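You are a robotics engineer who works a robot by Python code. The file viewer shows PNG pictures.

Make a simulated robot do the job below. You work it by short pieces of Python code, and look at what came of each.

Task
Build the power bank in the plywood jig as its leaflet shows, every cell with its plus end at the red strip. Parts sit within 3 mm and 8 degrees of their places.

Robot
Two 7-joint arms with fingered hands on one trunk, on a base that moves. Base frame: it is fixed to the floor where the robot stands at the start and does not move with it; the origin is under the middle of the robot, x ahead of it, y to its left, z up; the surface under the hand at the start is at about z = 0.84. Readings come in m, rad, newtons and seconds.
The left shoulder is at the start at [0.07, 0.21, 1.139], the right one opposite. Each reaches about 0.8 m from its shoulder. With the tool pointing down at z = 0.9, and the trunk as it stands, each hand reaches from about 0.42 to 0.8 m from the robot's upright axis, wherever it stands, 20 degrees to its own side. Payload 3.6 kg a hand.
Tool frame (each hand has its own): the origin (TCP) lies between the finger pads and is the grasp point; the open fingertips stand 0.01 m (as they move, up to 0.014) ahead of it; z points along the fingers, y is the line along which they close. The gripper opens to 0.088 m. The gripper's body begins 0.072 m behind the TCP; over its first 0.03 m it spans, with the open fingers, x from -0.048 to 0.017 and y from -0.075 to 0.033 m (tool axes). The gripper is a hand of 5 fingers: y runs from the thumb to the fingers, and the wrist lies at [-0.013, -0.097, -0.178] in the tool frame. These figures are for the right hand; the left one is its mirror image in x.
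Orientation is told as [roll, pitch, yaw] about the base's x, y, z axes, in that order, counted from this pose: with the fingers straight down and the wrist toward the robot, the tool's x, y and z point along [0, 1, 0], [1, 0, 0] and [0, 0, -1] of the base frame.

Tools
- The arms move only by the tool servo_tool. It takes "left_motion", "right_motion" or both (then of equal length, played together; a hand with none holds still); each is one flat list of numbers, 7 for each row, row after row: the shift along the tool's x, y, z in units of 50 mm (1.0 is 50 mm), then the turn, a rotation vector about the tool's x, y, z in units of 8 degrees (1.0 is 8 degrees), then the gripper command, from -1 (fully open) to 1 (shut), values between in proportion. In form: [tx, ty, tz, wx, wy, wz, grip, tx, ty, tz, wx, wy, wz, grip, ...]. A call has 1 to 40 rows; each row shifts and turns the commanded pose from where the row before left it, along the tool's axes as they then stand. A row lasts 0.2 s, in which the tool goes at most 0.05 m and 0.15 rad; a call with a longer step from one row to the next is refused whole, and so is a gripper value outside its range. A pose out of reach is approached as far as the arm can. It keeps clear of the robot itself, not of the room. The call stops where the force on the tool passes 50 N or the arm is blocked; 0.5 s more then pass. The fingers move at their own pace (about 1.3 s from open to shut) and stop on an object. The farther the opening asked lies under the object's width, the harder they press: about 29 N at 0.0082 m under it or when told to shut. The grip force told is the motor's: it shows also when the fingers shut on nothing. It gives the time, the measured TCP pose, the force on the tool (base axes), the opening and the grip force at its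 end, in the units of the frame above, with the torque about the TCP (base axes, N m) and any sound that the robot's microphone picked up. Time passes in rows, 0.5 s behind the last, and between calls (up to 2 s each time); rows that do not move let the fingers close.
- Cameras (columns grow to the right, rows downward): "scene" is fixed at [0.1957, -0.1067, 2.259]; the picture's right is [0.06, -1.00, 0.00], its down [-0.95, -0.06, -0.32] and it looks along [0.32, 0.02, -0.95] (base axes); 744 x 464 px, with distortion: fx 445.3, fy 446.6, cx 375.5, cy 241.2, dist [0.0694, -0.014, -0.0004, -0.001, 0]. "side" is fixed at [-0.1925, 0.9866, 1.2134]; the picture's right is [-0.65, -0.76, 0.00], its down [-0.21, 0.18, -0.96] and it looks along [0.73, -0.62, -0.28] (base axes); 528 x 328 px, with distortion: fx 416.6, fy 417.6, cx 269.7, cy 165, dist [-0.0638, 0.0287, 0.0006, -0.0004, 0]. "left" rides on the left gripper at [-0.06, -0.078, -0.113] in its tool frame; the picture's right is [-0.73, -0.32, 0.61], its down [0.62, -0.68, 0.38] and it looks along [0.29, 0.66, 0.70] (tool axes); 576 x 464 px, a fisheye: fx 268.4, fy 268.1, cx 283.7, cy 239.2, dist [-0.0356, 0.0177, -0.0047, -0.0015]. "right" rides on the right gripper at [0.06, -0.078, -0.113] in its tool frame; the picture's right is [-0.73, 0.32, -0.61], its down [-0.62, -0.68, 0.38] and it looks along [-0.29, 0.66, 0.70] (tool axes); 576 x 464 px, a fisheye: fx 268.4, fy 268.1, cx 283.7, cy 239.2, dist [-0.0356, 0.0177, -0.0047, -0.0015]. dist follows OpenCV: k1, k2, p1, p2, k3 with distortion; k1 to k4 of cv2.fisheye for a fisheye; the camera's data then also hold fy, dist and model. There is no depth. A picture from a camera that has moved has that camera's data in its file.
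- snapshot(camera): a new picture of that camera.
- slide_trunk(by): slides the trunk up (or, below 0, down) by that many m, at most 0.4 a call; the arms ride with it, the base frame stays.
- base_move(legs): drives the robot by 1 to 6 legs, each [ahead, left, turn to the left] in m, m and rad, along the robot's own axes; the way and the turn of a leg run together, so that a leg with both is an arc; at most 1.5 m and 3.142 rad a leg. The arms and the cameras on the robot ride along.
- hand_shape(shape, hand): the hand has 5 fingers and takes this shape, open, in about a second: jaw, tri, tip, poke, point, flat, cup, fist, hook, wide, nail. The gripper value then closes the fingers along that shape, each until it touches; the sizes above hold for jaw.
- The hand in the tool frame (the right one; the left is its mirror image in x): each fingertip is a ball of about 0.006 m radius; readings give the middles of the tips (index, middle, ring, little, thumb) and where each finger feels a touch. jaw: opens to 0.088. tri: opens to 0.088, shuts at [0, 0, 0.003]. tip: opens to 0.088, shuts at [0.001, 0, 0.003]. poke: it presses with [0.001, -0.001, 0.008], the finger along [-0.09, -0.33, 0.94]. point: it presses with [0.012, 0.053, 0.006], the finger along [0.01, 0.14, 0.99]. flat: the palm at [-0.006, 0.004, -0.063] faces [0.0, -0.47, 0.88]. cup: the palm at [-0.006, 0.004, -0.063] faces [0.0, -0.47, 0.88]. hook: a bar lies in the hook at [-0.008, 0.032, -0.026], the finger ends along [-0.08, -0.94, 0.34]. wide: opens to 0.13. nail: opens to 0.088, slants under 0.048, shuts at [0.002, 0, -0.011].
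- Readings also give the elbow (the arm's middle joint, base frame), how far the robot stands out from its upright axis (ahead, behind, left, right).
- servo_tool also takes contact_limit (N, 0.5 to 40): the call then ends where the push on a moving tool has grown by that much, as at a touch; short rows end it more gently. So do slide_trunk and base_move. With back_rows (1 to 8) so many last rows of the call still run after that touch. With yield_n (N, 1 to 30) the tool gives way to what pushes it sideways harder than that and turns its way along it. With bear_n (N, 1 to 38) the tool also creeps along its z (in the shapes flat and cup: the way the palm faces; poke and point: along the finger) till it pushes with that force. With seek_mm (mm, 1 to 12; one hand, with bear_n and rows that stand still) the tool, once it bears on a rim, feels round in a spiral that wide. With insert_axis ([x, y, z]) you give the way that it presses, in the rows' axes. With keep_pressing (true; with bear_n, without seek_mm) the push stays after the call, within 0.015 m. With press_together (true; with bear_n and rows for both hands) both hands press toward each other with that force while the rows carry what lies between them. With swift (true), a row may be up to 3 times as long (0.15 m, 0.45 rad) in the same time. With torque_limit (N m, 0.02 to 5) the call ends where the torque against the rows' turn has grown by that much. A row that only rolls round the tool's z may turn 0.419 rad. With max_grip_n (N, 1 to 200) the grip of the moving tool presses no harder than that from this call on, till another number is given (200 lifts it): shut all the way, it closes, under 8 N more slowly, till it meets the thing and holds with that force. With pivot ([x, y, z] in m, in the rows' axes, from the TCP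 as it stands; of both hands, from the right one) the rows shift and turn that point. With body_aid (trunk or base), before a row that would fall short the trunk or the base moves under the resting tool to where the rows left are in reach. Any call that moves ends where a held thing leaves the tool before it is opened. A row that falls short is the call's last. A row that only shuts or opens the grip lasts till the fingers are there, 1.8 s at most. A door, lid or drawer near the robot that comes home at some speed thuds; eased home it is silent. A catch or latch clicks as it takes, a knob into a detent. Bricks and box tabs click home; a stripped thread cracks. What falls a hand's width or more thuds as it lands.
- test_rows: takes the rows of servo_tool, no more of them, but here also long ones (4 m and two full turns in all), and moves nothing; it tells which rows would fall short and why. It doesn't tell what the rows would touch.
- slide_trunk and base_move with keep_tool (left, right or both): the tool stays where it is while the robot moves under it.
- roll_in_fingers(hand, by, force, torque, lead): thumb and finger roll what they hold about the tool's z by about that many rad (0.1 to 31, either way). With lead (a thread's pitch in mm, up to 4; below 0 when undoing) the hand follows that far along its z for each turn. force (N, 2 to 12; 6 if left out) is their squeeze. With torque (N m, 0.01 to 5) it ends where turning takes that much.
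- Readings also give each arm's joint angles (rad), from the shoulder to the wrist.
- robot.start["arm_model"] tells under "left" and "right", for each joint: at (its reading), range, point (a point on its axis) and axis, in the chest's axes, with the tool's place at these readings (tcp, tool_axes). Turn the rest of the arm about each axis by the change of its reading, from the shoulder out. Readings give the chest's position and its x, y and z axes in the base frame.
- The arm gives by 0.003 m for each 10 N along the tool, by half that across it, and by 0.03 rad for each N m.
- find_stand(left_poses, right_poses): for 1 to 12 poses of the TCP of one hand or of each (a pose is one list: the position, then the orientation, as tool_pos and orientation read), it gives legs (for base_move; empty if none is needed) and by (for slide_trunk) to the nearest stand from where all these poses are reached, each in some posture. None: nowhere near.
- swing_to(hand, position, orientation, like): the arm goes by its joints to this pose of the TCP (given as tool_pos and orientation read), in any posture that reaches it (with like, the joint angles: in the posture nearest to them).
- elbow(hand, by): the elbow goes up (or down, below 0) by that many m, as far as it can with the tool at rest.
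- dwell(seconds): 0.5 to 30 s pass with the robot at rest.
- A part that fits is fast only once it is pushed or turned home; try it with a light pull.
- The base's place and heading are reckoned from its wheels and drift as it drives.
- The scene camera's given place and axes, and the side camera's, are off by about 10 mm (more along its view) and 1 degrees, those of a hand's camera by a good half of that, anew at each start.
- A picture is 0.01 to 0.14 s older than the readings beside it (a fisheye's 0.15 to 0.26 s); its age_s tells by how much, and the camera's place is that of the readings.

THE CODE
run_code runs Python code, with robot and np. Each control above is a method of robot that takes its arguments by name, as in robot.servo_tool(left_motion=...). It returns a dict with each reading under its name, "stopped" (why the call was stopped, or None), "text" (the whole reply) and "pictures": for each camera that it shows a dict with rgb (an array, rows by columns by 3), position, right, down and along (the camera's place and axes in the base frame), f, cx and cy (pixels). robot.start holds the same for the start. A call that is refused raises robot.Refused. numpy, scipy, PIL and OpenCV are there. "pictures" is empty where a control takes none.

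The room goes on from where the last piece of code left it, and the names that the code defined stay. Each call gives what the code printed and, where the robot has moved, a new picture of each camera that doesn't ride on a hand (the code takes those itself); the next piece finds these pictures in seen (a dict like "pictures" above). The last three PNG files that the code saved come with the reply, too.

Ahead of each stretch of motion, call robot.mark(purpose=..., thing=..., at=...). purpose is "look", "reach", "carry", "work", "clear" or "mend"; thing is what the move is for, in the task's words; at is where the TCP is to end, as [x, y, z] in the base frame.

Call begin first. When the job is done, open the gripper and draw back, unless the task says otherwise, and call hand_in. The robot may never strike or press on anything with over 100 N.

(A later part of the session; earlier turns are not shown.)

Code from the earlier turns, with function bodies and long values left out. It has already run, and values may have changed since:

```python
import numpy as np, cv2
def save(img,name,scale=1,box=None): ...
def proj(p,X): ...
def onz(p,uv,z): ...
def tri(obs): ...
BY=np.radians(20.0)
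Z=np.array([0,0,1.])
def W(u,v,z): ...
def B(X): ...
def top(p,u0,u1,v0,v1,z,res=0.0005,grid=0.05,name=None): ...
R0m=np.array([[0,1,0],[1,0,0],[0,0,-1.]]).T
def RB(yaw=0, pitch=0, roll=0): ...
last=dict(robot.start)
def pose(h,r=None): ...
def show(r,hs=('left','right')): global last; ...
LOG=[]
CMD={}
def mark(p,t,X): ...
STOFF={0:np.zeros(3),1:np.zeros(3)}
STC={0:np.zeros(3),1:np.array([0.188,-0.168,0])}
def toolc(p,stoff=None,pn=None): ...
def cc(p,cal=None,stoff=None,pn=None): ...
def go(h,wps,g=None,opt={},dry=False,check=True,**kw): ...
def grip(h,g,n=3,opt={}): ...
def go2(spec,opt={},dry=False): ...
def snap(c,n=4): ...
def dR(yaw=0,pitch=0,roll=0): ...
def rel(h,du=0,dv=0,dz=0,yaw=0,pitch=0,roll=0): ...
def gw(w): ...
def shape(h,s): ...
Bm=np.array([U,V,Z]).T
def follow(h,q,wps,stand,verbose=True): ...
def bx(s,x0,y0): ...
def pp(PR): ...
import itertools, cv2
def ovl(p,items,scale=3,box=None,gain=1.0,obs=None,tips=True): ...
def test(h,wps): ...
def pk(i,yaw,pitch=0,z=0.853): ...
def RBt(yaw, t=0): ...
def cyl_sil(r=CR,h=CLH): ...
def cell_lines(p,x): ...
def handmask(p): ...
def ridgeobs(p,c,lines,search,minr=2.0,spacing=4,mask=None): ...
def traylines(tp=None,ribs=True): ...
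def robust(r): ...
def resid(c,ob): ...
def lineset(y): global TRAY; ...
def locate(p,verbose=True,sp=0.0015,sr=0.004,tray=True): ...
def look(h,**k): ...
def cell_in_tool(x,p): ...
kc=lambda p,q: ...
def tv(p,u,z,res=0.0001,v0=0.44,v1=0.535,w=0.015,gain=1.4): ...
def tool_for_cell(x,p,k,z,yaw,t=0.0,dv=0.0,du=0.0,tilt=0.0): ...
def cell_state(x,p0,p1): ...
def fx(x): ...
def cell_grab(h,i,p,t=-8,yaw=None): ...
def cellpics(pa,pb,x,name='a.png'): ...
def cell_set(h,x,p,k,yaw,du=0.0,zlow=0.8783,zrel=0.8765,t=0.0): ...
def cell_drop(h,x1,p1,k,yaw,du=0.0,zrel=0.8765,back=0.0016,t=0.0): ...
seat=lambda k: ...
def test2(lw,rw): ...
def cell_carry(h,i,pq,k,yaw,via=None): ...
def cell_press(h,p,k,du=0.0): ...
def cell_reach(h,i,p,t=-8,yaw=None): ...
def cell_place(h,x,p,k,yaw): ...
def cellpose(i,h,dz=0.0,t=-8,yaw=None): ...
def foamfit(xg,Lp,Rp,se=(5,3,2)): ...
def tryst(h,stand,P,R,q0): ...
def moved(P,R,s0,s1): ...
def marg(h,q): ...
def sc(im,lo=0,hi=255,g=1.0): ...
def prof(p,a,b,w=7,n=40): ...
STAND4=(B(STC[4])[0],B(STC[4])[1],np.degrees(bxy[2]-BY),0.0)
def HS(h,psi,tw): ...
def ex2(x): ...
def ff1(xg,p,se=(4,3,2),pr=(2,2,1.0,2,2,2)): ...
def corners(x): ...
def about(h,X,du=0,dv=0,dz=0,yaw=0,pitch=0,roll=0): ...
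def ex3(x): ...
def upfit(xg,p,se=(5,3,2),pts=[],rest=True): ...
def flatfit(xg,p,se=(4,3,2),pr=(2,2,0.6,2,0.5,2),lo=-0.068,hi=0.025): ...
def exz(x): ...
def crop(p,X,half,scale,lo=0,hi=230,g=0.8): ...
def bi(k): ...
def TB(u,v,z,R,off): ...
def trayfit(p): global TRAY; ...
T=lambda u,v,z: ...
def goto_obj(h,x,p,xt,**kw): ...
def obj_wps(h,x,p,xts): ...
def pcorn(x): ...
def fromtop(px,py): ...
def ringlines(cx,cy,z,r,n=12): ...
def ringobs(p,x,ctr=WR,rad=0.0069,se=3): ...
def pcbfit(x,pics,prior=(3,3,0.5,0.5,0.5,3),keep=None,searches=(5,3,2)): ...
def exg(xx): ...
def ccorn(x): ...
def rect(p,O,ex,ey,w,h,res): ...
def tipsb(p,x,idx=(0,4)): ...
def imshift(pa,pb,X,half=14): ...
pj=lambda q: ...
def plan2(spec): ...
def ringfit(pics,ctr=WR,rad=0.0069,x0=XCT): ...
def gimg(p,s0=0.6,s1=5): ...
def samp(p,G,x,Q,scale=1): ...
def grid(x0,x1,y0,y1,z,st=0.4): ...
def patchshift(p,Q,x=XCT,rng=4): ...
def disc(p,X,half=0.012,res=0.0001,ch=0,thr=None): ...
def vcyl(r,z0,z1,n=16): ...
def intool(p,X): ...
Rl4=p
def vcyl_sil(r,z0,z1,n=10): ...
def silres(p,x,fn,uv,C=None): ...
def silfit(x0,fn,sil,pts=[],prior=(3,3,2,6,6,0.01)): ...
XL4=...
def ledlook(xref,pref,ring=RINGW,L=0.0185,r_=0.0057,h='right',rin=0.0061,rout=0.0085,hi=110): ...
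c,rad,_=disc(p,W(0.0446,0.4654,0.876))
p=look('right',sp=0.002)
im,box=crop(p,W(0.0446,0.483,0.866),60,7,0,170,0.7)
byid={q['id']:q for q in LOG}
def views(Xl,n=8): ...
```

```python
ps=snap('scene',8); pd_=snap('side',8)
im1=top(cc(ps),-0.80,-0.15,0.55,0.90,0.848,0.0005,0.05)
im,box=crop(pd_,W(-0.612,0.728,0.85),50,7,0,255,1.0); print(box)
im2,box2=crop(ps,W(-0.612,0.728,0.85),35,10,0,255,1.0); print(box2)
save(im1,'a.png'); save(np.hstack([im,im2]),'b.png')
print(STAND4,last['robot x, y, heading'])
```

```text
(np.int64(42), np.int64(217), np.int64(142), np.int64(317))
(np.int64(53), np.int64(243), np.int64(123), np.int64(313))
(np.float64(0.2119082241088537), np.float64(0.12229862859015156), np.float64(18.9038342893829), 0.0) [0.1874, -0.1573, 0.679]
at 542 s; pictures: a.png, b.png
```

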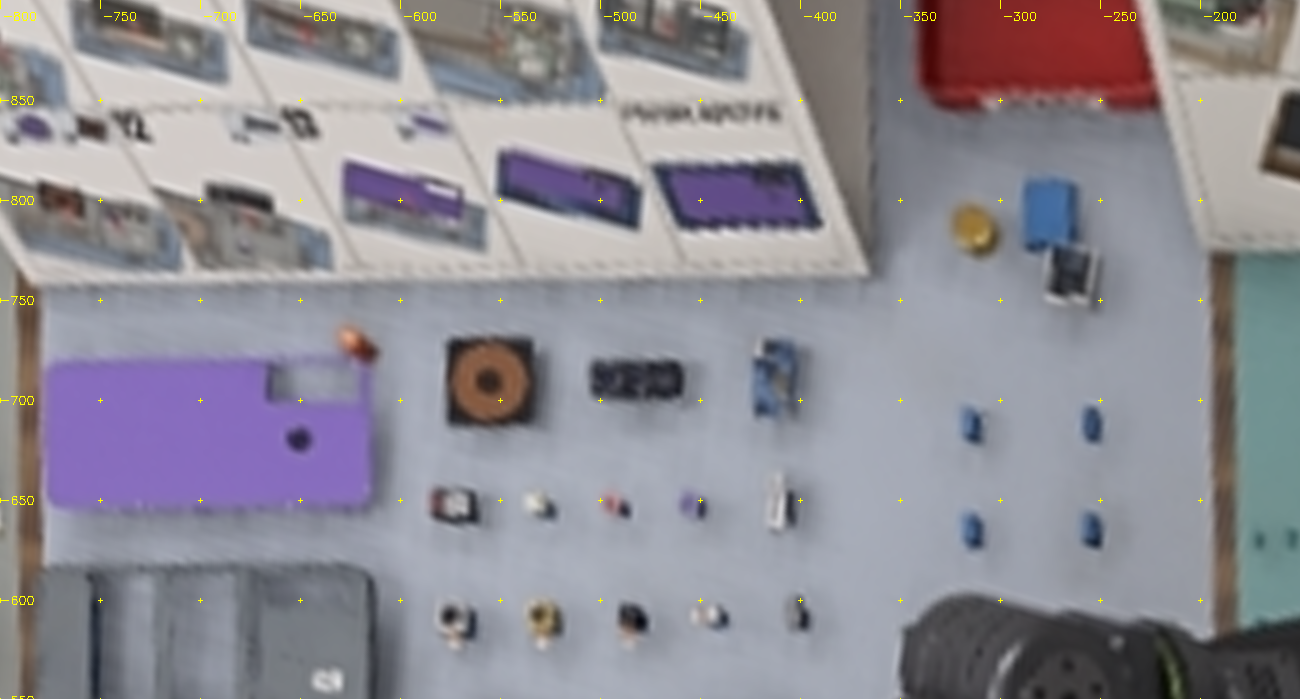

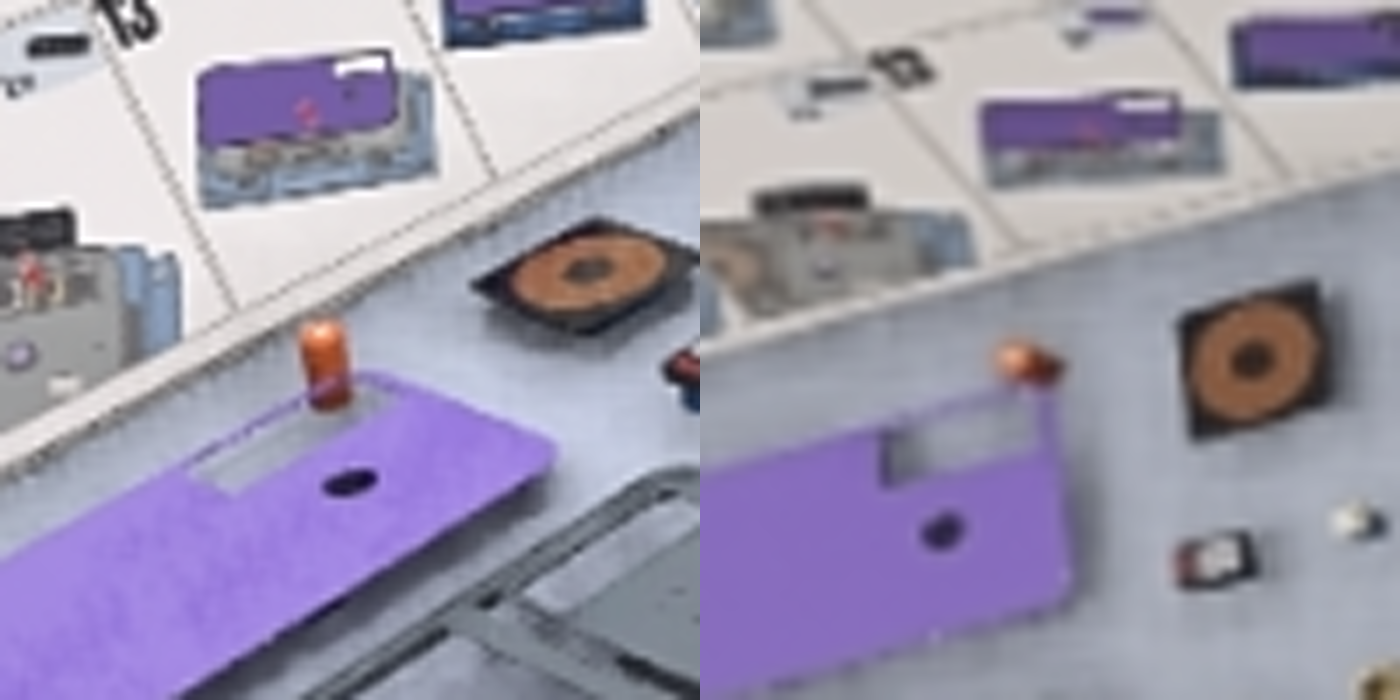

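```python
bS=bx(7,42,217); bC=bx(10,53,243)
for nm,a,b in (('top',(322,322),(1005-700,352)),('base',(330,402),(1047-700,370))):
    X_=tri([(cc(pd_),bS(*a)),(cc(ps),bC(*b))]); X_=X_[0] if isinstance(X_,tuple) else X_; print(nm,np.round(B(X_)*1000,1))
X_=tri([(cc(pd_),bS(349,482)),(cc(ps),bC(941-700,531))]); X_=X_[0] if isinstance(X_,tuple) else X_; print('plate hole',np.round(B(X_)*1000,1))
from scipy.spatial.transform import Rotation as Rot_
def R2o(R): return Rot_.from_matrix(R@R0m.T).as_euler('xyz').tolist()
print(R2o(pose('left')[1]),last['left_orientation'])
for yaw in (30,45,60):
    ps_=[list(W(-0.618,0.727,z))+R2o(RB(yaw,0,0)) for z in (0.858,0.91)]
    r_=robot.find_stand(left_poses=ps_); print(yaw,{k:v for k,v in r_.items() if k in('legs','by')})
ql=last['left_joint angles']
for d in (0.20,0.25,0.30):
    st=(STAND4[0]-d,STAND4[1],STAND4[2],0); print('d',d)
    follow('left',ql,[(W(-0.50,0.66,0.93),RB(20,0,0)),(W(-0.618,0.727,0.91),RB(45,0,0)),(W(-0.618,0.727,0.858),RB(45,0,0))],st)
print(STOFF,STC)
```

```text
top [-619.4  727.3  862. ]
base [-620.2  727.   840.5]
plate hole [-649.8  679.8  850.2]
[0.006000000000000005, 0.0029999999999998916, -0.965] [0.006, 0.003, -0.965]
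30 {'legs': [[0.3, 0.15, 0.0]], 'by': 0.0}
45 {'legs': [[0.3, 0.075, 0.0]], 'by': 0.0}
60 {'legs': [[0.3, 0.075, 0.0]], 'by': 0.0}
d 0.2
[-500.  660.  930.] err 0.0 end 0.0 [ 1.65  0.81 -1.81  1.25  1.33 -0.85  0.6 ] elbow [-0.48  0.27  1.15]
[-618.  727.  910.] err 41.9 end 41.9 [ 1.44  0.18 -1.73  0.03  1.68 -0.81  0.17] elbow [-0.33  0.4   1.1 ]
[-618.  727.  858.] err 120.2 end 59.1 [ 1.33  0.23 -1.95  0.03  1.96 -0.77  0.2 ] elbow [-0.35  0.39  1.06]
d 0.25
[-500.  660.  930.] err 0.1 end 0.0 [ 1.65  0.79 -1.81  1.4   1.21 -0.91  0.8 ] elbow [-0.52  0.28  1.15]
[-618.  727.  910.] err 6.5 end 6.5 [ 1.5   0.28 -1.7   0.19  1.42 -0.86  0.49] elbow [-0.41  0.39  1.11]
[-618.  727.  858.] err 12.2 end 12.2 [ 1.41  0.27 -1.71  0.18  1.41 -0.77  0.52] elbow [-0.41  0.39  1.09]
d 0.3
[-500.  660.  930.] err 0.1 end 0.0 [ 1.65  0.75 -1.79  1.51  1.12 -0.98  0.97] elbow [-0.57  0.29  1.15]
[-618.  727.  910.] err 0.2 end 0.2 [ 1.54  0.42 -1.76  0.64  1.23 -0.95  0.86] elbow [-0.5   0.37  1.12]
[-618.  727.  858.] err 0.2 end 0.1 [ 1.44  0.36 -1.76  0.53  1.23 -0.86  0.84] elbow [-0.48  0.37  1.1 ]
{0: array([-0.00325063, -0.00025737,  0.00346135]), 1: array([0., 0., 0.]), 2: array([-0.0034994 ,  0.00163268, -0.00392549]), 3: array([-0.0034994 ,  0.00163268, -0.00392549]), 4: array([-0.0034994 ,  0.00163268, -0.00392549])} {0: array([0., 0., 0.]), 1: array([ 0.188, -0.168,  0.   ]), 2: array([ 0.188, -0.168,  0.   ]), 3: array([ 0.2449, -0.3152,  0.    ]), 4: array([ 0.1874, -0.1573,  0.    ])}
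at 542 s; pictures: scene, side
```

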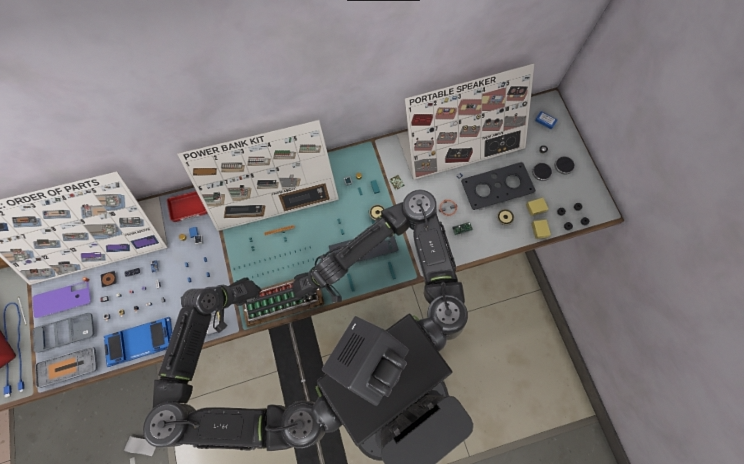

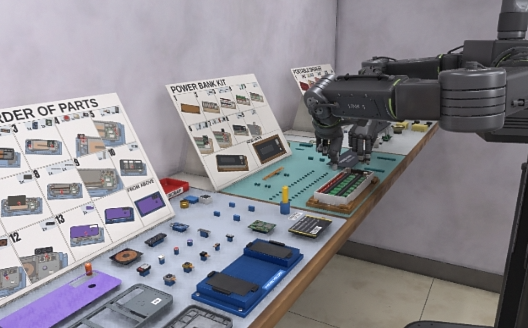

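```python
im=top(cc(ps),-1.3,0.9,-0.5,0.9,0.0,0.002,0.2)
for d,col in ((0,(0,255,0)),(0.32,(255,0,0))):
    c=(int((STAND4[0]-d+1.3)/0.002),int((0.9-STAND4[1])/0.002)); cv2.circle(im,c,int(0.3/0.002),col,1)
save(im,'a.png')
import linecache
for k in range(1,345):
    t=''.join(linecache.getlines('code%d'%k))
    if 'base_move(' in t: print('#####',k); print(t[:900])
```

```text
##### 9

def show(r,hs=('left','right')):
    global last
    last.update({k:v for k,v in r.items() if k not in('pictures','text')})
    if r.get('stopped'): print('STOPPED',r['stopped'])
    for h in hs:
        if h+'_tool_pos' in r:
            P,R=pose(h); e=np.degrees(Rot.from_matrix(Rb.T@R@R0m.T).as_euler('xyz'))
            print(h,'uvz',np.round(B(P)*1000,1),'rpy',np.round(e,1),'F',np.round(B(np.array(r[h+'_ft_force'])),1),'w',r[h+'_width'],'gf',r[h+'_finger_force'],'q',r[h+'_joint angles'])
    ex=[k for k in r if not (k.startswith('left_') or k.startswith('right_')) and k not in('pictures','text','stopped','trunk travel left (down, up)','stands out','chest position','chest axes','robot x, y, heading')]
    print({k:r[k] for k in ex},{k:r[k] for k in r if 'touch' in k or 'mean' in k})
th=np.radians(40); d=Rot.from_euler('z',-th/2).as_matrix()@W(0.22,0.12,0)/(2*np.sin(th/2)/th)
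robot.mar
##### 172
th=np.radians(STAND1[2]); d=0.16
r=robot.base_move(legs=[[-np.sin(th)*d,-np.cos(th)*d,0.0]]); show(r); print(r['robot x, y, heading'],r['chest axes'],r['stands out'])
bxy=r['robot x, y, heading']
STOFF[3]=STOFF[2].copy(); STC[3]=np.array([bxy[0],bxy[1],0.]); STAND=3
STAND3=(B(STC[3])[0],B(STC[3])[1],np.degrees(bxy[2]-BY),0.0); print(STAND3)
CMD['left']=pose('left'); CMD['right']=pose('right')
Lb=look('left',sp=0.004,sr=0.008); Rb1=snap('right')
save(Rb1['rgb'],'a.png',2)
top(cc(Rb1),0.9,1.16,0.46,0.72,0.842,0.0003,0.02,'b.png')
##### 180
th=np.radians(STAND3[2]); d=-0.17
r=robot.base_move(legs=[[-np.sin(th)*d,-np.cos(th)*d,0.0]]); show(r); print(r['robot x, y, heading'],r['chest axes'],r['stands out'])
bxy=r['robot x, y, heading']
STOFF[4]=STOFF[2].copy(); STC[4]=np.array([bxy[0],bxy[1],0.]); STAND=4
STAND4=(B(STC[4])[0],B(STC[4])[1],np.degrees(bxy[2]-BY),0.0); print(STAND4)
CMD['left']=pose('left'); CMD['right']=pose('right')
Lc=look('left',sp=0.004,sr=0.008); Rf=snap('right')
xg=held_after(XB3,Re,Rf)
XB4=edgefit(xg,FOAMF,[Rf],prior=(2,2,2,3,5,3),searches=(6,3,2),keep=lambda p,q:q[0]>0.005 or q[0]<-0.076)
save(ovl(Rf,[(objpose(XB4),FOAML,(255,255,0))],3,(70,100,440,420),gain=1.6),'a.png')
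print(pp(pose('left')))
at 542 s; pictures: a.png
```

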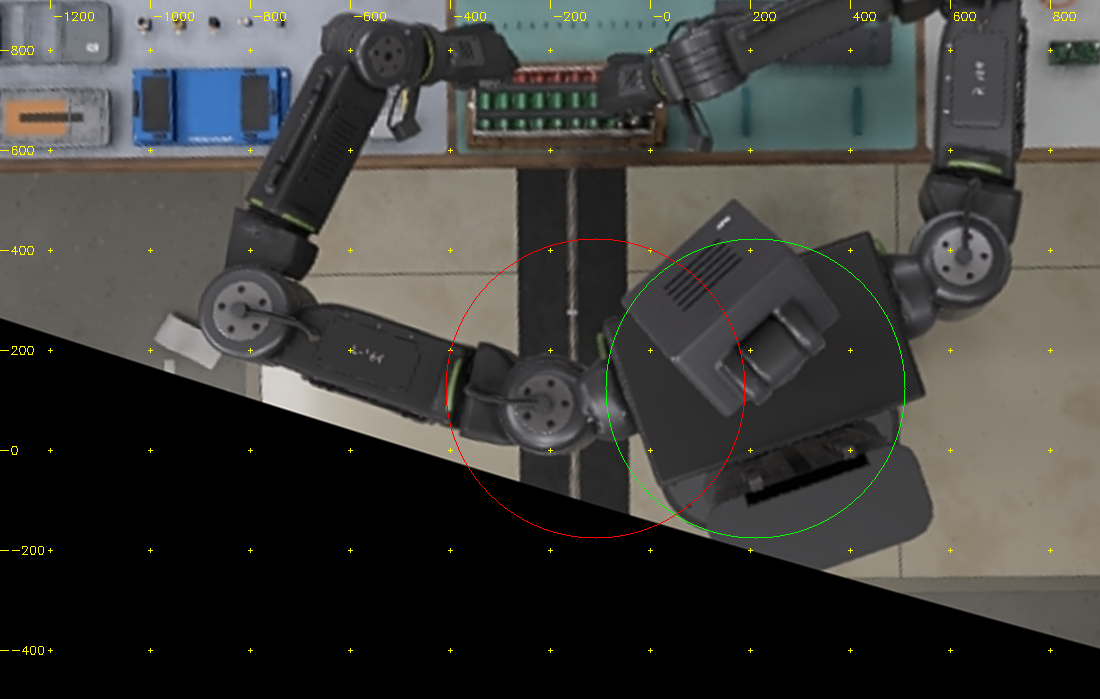

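```python
CMD['left']=pose('left'); CMD['right']=pose('right')
mark('reach','red button',W(-0.618,0.727,0.858))
r=go2({'right':dict(wps=[(W(0.09,0.48,0.935),RB(80,0,0)),(W(0.33,0.56,0.950),RB(50,0,0))],step=0.04,blend=0.03),
       'left':dict(wps=[(W(-0.130,0.520,0.955),RB(-60,0,0)),(W(-0.230,0.660,0.960),RB(30,0,0))],step=0.04,blend=0.03)})
shape('left','tri')
th=np.radians(STAND4[2]); d=-0.32
r=robot.base_move(legs=[[-np.sin(th)*d,-np.cos(th)*d,0.0]]); show(r); print(r['robot x, y, heading'],r['chest axes'],r['chest position'],r['stands out'])
bxy=r['robot x, y, heading']
STOFF[5]=STOFF[2].copy(); STC[5]=np.array([bxy[0],bxy[1],0.]); STAND=5
STAND5=(B(STC[5])[0],B(STC[5])[1],np.degrees(bxy[2]-BY),0.0); print(STAND5)
CMD['left']=pose('left'); CMD['right']=pose('right')
Lb0=snap('left'); Rb0=look('right',sp=0.005,sr=0.01)
XB=W(-0.6198,0.7272,0.8405)
save(ovl(Lb0,[((XB,Bm),vcyl(0.0043,0,0.021),(0,255,0))],2,None,gain=1.0),'a.png')
```

```text
right uvz [328.5 561.2 948.6] rpy [ 0.2 -0.3 50.2] F [0.1 1.  0.2] w 0.0 gf 2.6 q [1.454, 1.602, -1.532, 2.47, 1.265, -0.906, 0.414]
left uvz [-227.5  661.7  961.6] rpy [-0.1 -0.2 29.9] F [ 0.1 -0.4  0.3] w 0.0 gf 0.0 q [1.676, 0.754, -1.745, 1.461, 1.103, -1.094, 1.049]
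{'time_s': 547.1, "left joints allow a turn about the tool's z of": [1.571, -1.222], "right joints allow a turn about the tool's z of": [0.0, -2.094], 'stops so far': '1, the hardest at 60 N'} {}
   right err mm [-1.5  1.2 -1.4] deg [0.09 0.37 0.25]
   left err mm [2.5 1.7 1.6] deg [ 0.26  0.02 -0.1 ]
left uvz [-227.5  661.6  961.5] rpy [-0.1 -0.1 29.9] F [0.2 0.  1. ] w 0.0788 gf 0.0 q [1.676, 0.754, -1.745, 1.461, 1.103, -1.094, 1.049]
{'time_s': 548.0, 'stops so far': '1, the hardest at 60 N'} {}
  tips [[-0.0063, 0.0476, 0.003], [0.0084, 0.0459, 0.0028], [0.0212, -0.0063, -0.0459], [0.0306, -0.0072, -0.0513], [-0.0002, -0.0481, 0.0019]]
left uvz [-538.3  665.9  962. ] rpy [-0.1  0.1 29.6] F [-0.2 -1.3  0.2] w 0.0798 gf 0.0 q [1.686, 0.82, -1.742, 1.534, 1.096, -1.096, 1.061]
right uvz [ 19.9 561.4 949.1] rpy [-0.1 -0.3 49.8] F [0.3 0.1 0.1] w 0.0 gf 2.1 q [1.464, 1.606, -1.515, 2.543, 1.218, -0.949, 0.49]
{'time_s': 551.0, 'stops so far': '1, the hardest at 60 N'} {}
[0.0781, 0.1371, 0.673] [[0.7822, 0.6228, -0.0163], [-0.6227, 0.7824, 0.0133], [0.0211, -0.0002, 0.9998]] [0.1034, 0.1367, 1.1469] [0.718, 0.266, 0.47, 0.599]
(np.float64(-0.10212008511601332), np.float64(0.12028095533332864), np.float64(18.560059612304407), 0.0)
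right 386 pts 54 ridge 165 med 0.23 corr [-0.2  3.  -0.7] [-0.19  0.02  0.19] sd [0.1 0.1 0.3] tool [ 14.  559.6 949.7] [49.76 -0.08 -0.14]
at 552 s; pictures: scene, side, a.png
```

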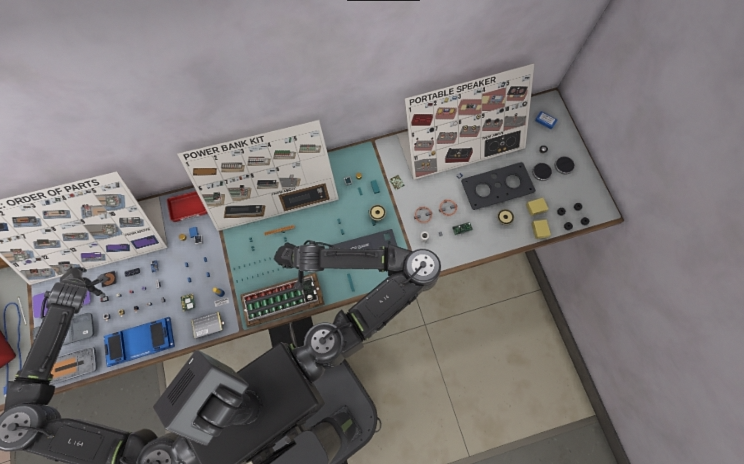

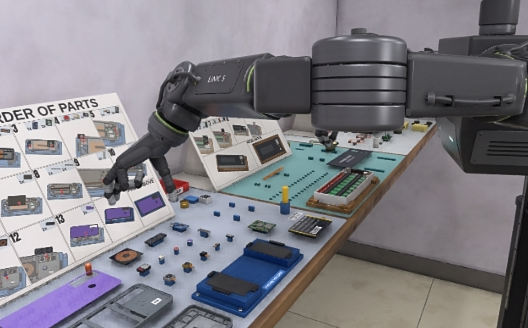

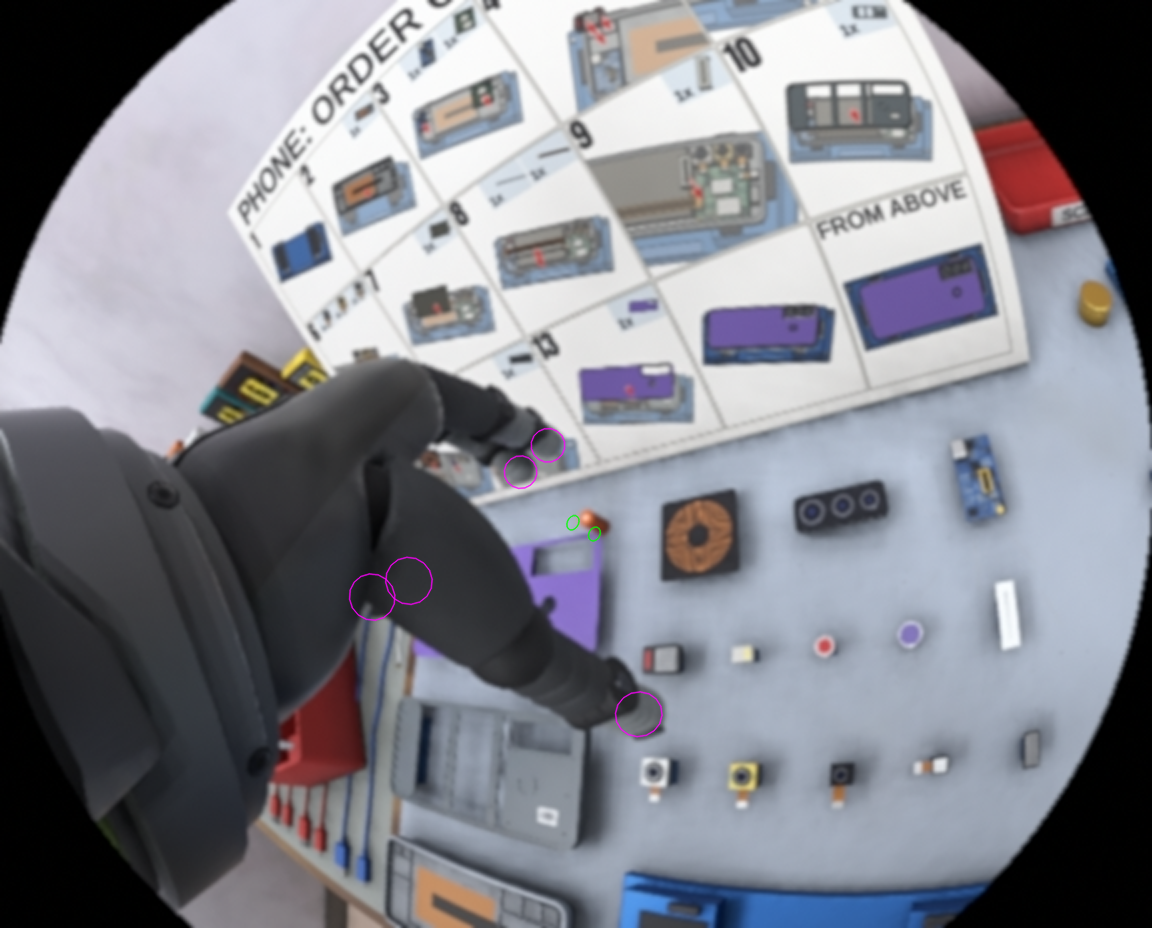

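```python
im,box=crop(Lb0,XB+W(0.004,0.005,0.010),24,18,0,255,1.0); print(box); save(im,'a.png')
```

```text
(np.int64(271), np.int64(235), np.int64(319), np.int64(283))
at 552 s; pictures: a.png
```

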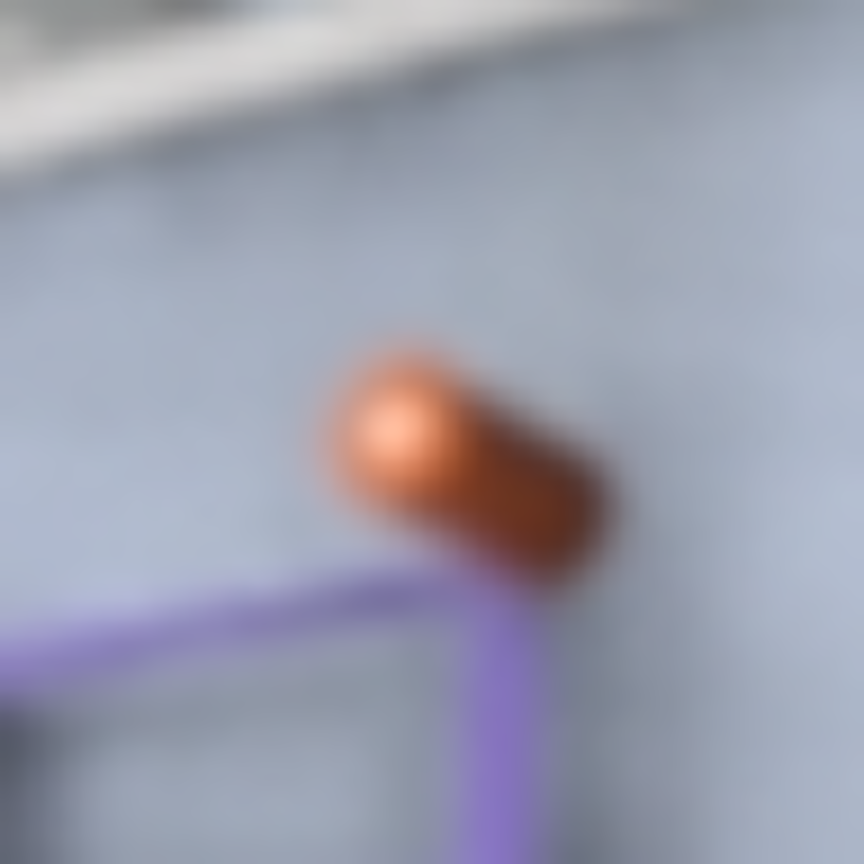

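```python
bb=bx(18,271,235)
Xd=onz(cc(Lb0),bb(412,437),0.8575); Xb=onz(cc(Lb0),bb(555,520),0.8405); print(B(Xd)*1000,B(Xb)*1000)
XBt=(Xd+Xb)/2; XBt[2]=0
offL5=pose('left')[0]-toolc(Lb0)[0]; print(B(offL5)*1000)
RBt=RB(45,0,0)
tg=XBt-RBt@np.array([0.0007,0.0005,0])+offL5
hv=(tg+0.880*Z,RBt)
r=go('left',[(tg+W(0.012,-0.010,0.905),RB(43,0,0)),hv],g=gw(0.021),step=0.025,blend=0.01,hold=1)
Lb1=snap('left')
im,box=crop(Lb1,XBt+0.855*Z,45,10,0,255,1.0); print(box); save(im,'a.png')
save(ovl(Lb1,[((XBt+0.8405*Z,Bm),vcyl(0.0045,0,0.017),(0,255,0))],10,box,gain=1.0),'b.png')
```

```text
[-612.48839614  729.80000235  857.5       ] [-613.27640334  730.0101497   840.5       ]
[-0.26260162  0.05063258  0.72642546]
left uvz [-611.   729.1  882. ] rpy [ 0.3  0.1 44.9] F [ 0.2  0.  -0.3] w 0.0211 gf 0.0 q [1.487, 0.517, -1.717, 0.845, 1.094, -0.955, 1.016]
{'time_s': 556.7, "left joints allow a turn about the tool's z of": [0.698, -0.349], 'stops so far': '1, the hardest at 60 N'} {}
  err mm [ 1.3 -1.   1.3] deg [-0.24  0.16 -0.14]
(np.int64(266), np.int64(247), np.int64(356), np.int64(337))
at 557 s; pictures: scene, side, a.png, b.png
```

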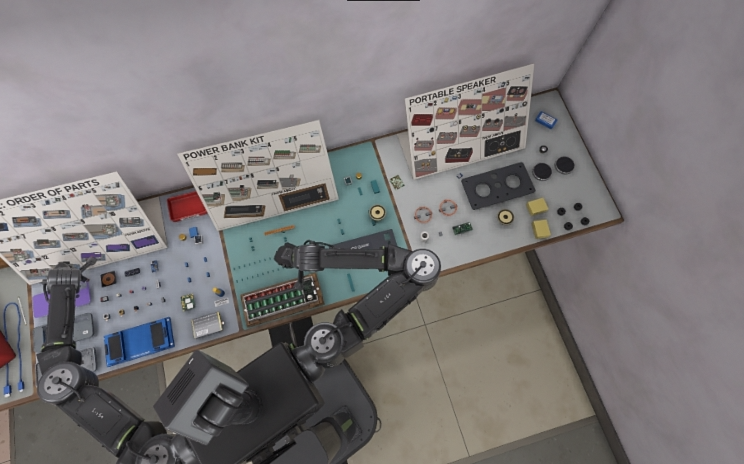

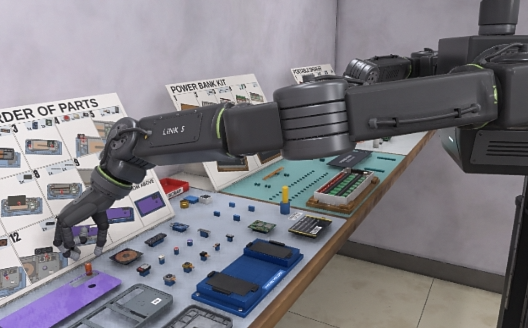

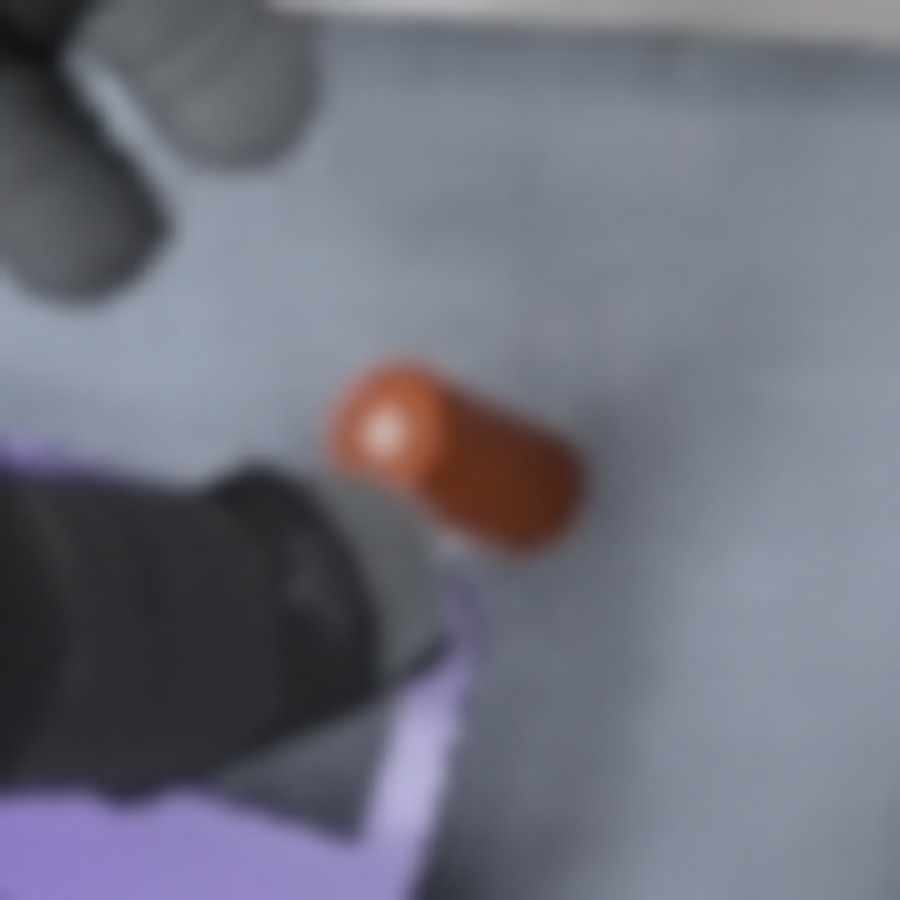

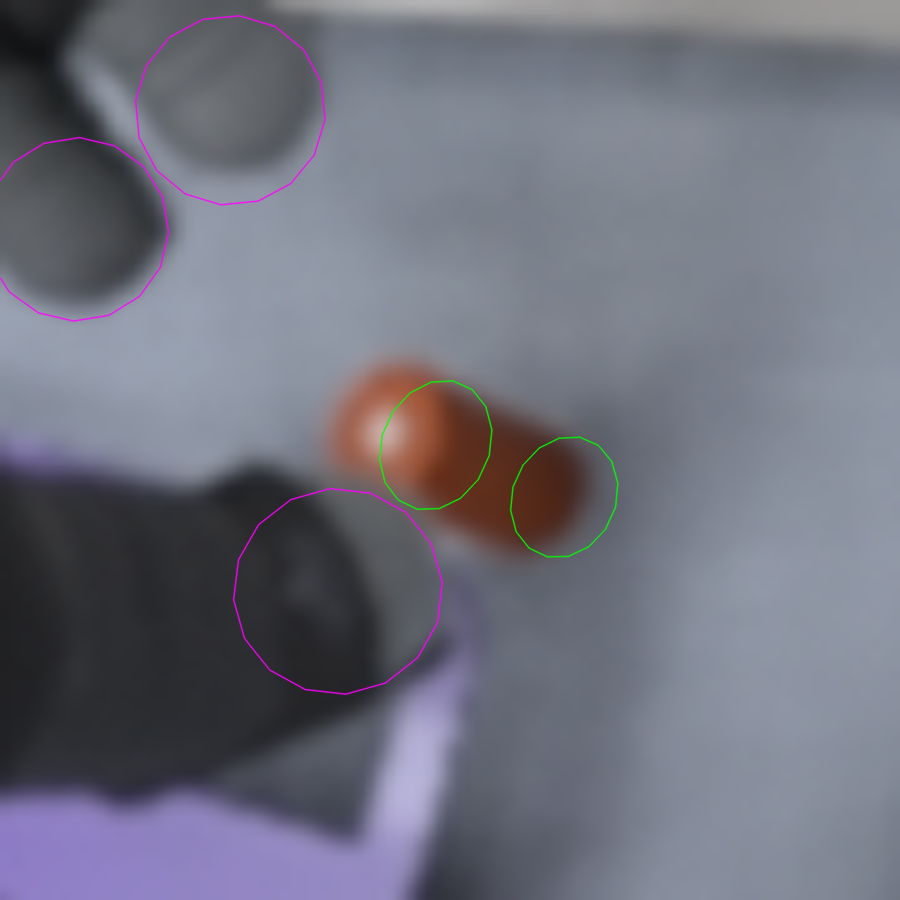

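```python
pd1=snap('side',8)
P,R_=toolc(Lb1); tipsW=[P+R_@t for t in Lb1['tips'][[0,1,4]]]
im,box=crop(pd1,XB+0.028*Z,30,15,0,255,0.7); print(box)
for t in tipsW:
    uv=np.ravel(proj(cc(pd1),t)); cv2.circle(im,(int((uv[0]-box[0]+0.5)*15),int((uv[1]-box[1]+0.5)*15)),int(0.0055*416/np.linalg.norm(t-cc(pd1)['position'])*15),(255,0,255),1)
for t in (XBt+0.8575*Z,XBt+0.8405*Z):
    uv=np.ravel(proj(cc(pd1),t)); cv2.drawMarker(im,(int((uv[0]-box[0]+0.5)*15),int((uv[1]-box[1]+0.5)*15)),(0,255,0),0,12,1)
save(im,'a.png')
b1=bx(10,266,247)
for a,b in (((412,437),(402,428)),((555,520),(532,497))):
    X_=tri([(cc(Lb0),bb(*a)),(cc(Lb1),b1(*b))]); X_=X_[0] if isinstance(X_,tuple) else X_; print(np.round(B(X_)*1000,1))
print(np.round(B(onz(cc(Lb1),b1(402,428),0.8575))*1000,1),np.round(B(onz(cc(Lb1),b1(532,497),0.8405))*1000,1))
print(B(cc(Lb0)['position'])*1000,B(cc(Lb1)['position'])*1000,B(cc(pd1)['position'])*1000)
```

```text
(np.int64(56), np.int64(229), np.int64(116), np.int64(289))
[-615.   730.7  856.4]
[-613.1  729.3  842.4]
[-615.9  730.6  857.5] [-615.5  729.4  840.5]
[-441.57744848  621.52552732 1081.99553527] [-507.49200172  713.28731653 1002.97525554] [-995.36994923  158.2220568  1211.22659919]
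at 557 s; pictures: a.png
```

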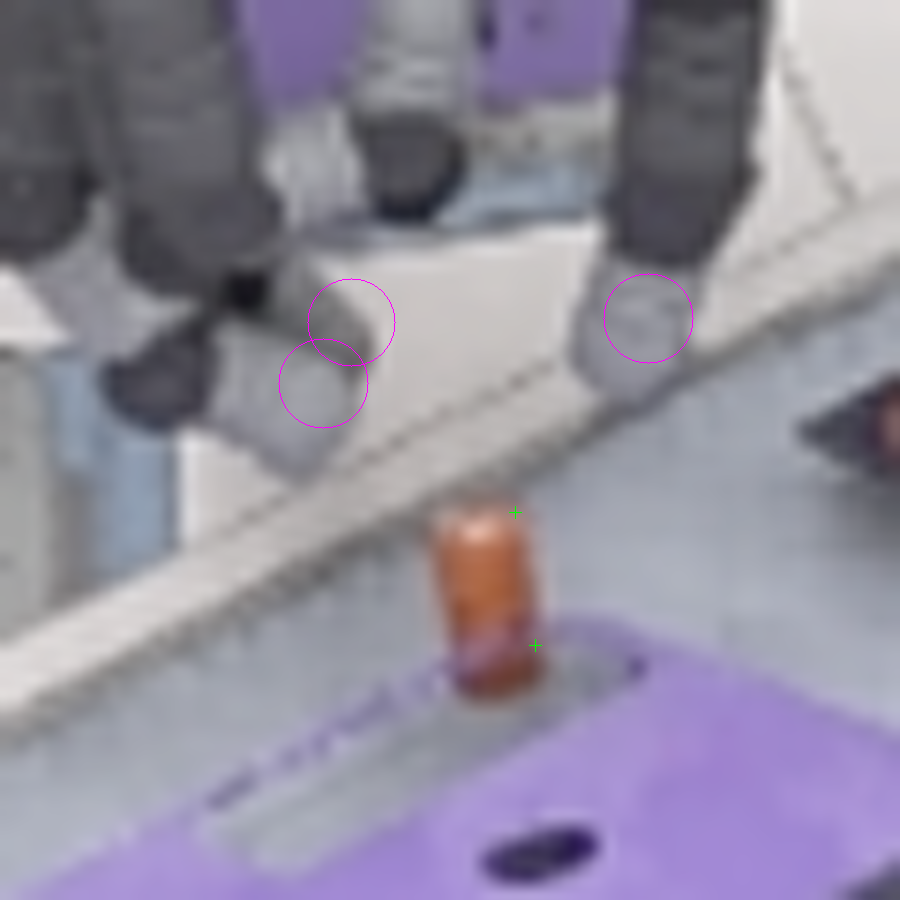

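```python
print(np.round(B(onz(cc(Lb0),bb(540,640),0.850))*1000,1),np.round(B(onz(cc(Lb0),bb(400,562),0.850))*1000,1))
XBd=W(-0.6157,0.7301,0.8575)
Pc,Rc=toolc(Lb1); Pm,Rm=pose('left'); CMD['left']=(Pm,Rm); print(pp((Pc,Rc)),Lb1['tips'][[0,1,4]])
Rn=dR(5,0,0)@Rm
tg=XBd-Rn@np.array([0.0010,0.0003,0])+(Pm-Pc)+0.0005*Z
r=go('left',[(tg+0.012*Z,Rn),(tg,Rn)],step=0.008,blend=0.004,hold=1)
Lb2=snap('left')
im,box=crop(Lb2,XBd,45,10,0,255,1.0); print(box); save(im,'a.png'); boxb=box
save(ovl(Lb2,[((XBd,Bm),vcyl(0.0046,-0.017,0),(0,255,0))],10,box,gain=1.0),'b.png')
print(intool(Lb2,XBd))
```

```text
[-607.2  717.9  850. ] [-618.5  724.9  850. ]
(array([-612.9,  729.7,  882.7]), array([44.72,  0.06,  0.41])) [[-0.0069  0.0155  0.0029]
 [ 0.0068  0.0163  0.0033]
 [-0.0003 -0.0169  0.0034]]
left uvz [-615.3  730.7  856.2] rpy [ 0.2  0.2 49.7] F [0.2 0.3 0.2] w 0.0211 gf 0.1 q [1.438, 0.456, -1.716, 0.74, 1.072, -0.946, 1.082]
{'time_s': 558.5, "left joints allow a turn about the tool's z of": [0.698, -0.175], 'stops so far': '1, the hardest at 60 N'} {}
  err mm [-2.4  0.7 -1.1] deg [ 0.01 -0.16 -0.19]
(np.int64(239), np.int64(236), np.int64(329), np.int64(326))
[ 0.2  0.4 -1.5]
at 558 s; pictures: scene, side, a.png, b.png
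```

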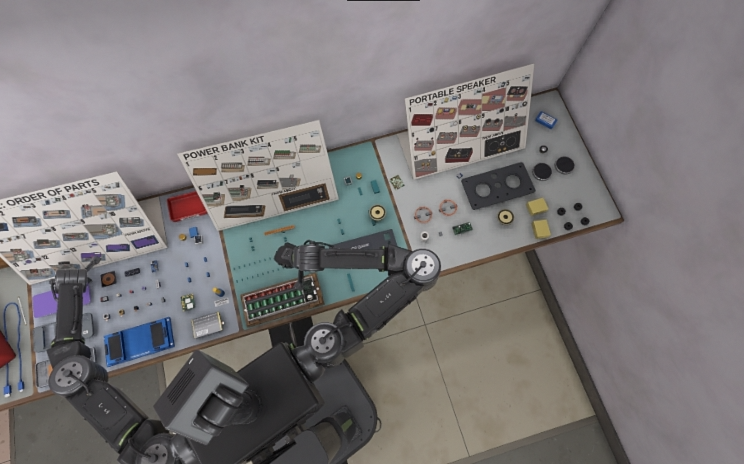

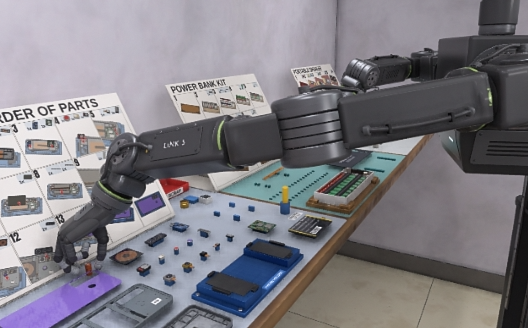

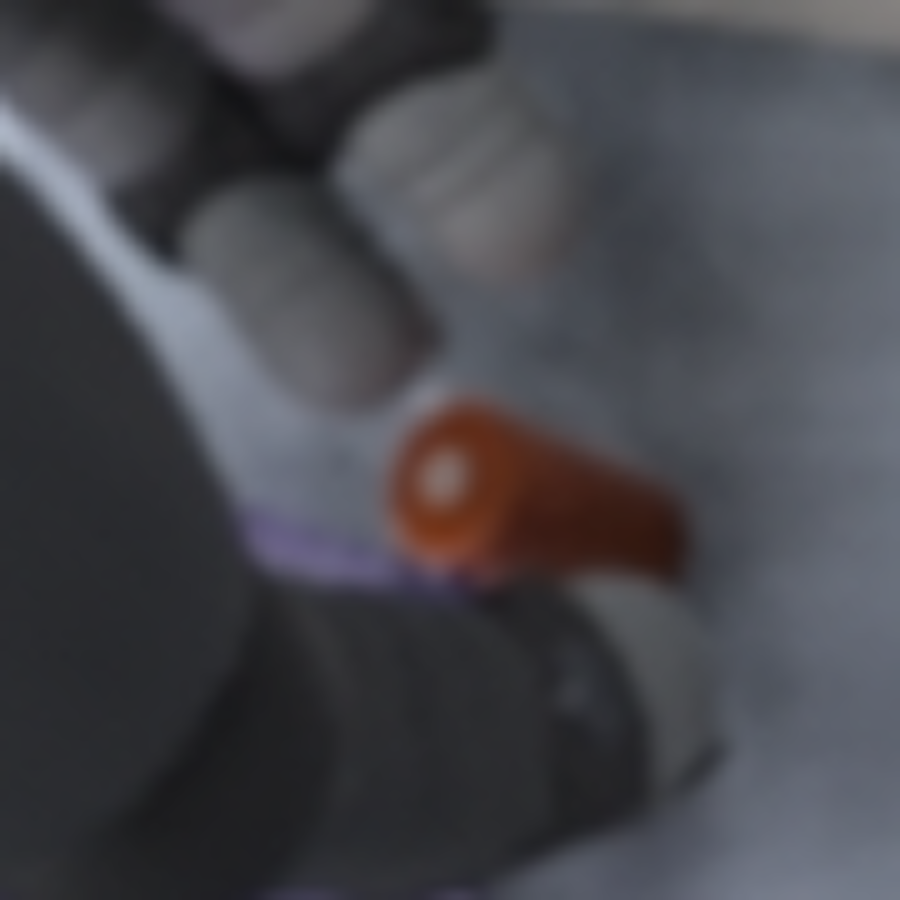

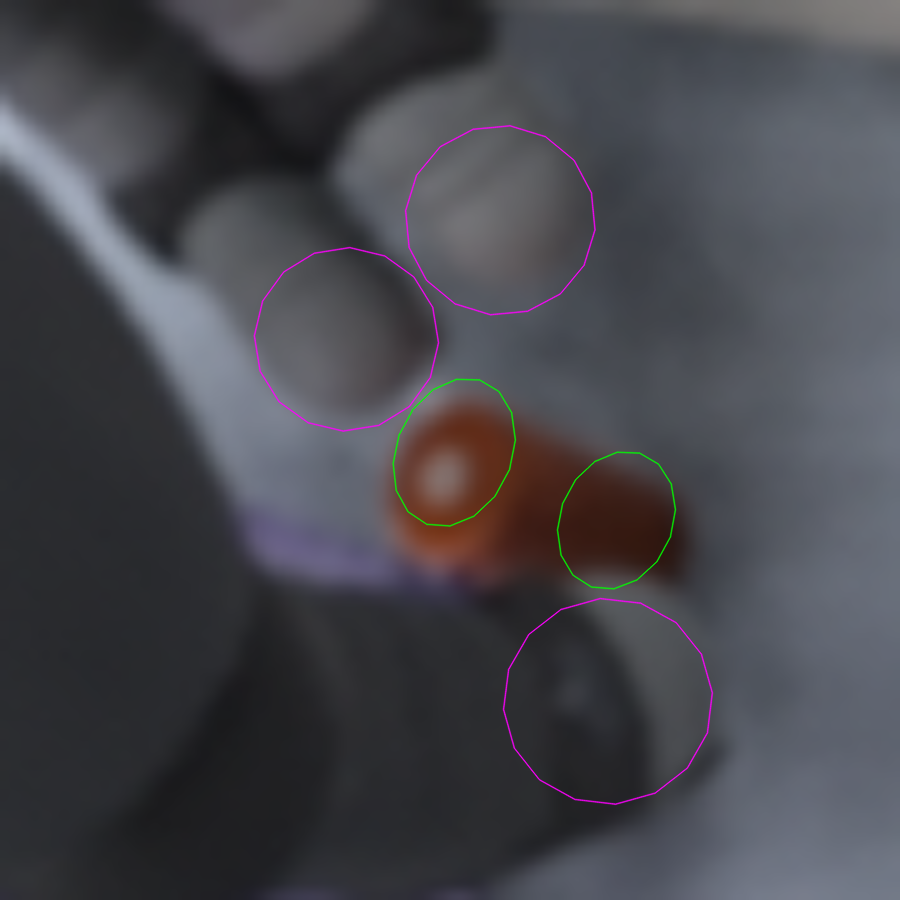

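```python
b2=bx(10,239,236)
Xn=onz(cc(Lb2),b2(468,490),0.8575); it=intool(Lb2,Xn); print(B(Xn)*1000,it)
Pc,Rc=toolc(Lb2); dlt=Rc@np.array([it[0]/1000-0.0003,it[1]/1000-0.0003,0])+0.001*Z; print(B(dlt)*1000)
CMD['left']=pose('left')
r=go('left',[(CMD['left'][0]+dlt,CMD['left'][1])],step=0.004,hold=1)
Lb3=snap('left')
print(imshift(Lb2,Lb3,Xn,8))
im,box=crop(Lb3,Xn,45,10,0,255,1.0); print(box)
save(ovl(Lb3,[((Xn,Bm),vcyl(0.005,-0.017,0),(0,255,0))],10,box,gain=1.0),'b.png')
print(intool(Lb3,Xn))
```

```text
[-613.53002081  728.19094683  857.5       ] [ 0.2 -2.5 -1.5]
[ 2.19653292 -1.73928712  1.01111161]
left uvz [-611.1  730.6  856.2] rpy [ 0.2  0.2 49.8] F [-0.1 -0.8 -0.6] w 0.0211 gf 0.1 q [1.442, 0.466, -1.719, 0.77, 1.061, -0.955, 1.101]
{'time_s': 559.3, "left joints allow a turn about the tool's z of": [0.698, -0.175], 'stops so far': '1, the hardest at 60 N'} {}
  err mm [ 2.   1.6 -1. ] deg [-0.   -0.    0.11]
[-8.          1.          0.76802349]
(np.int64(240), np.int64(240), np.int64(330), np.int64(330))
[ 1.3 -1.6  0. ]
at 559 s; pictures: scene, side, b.png
```

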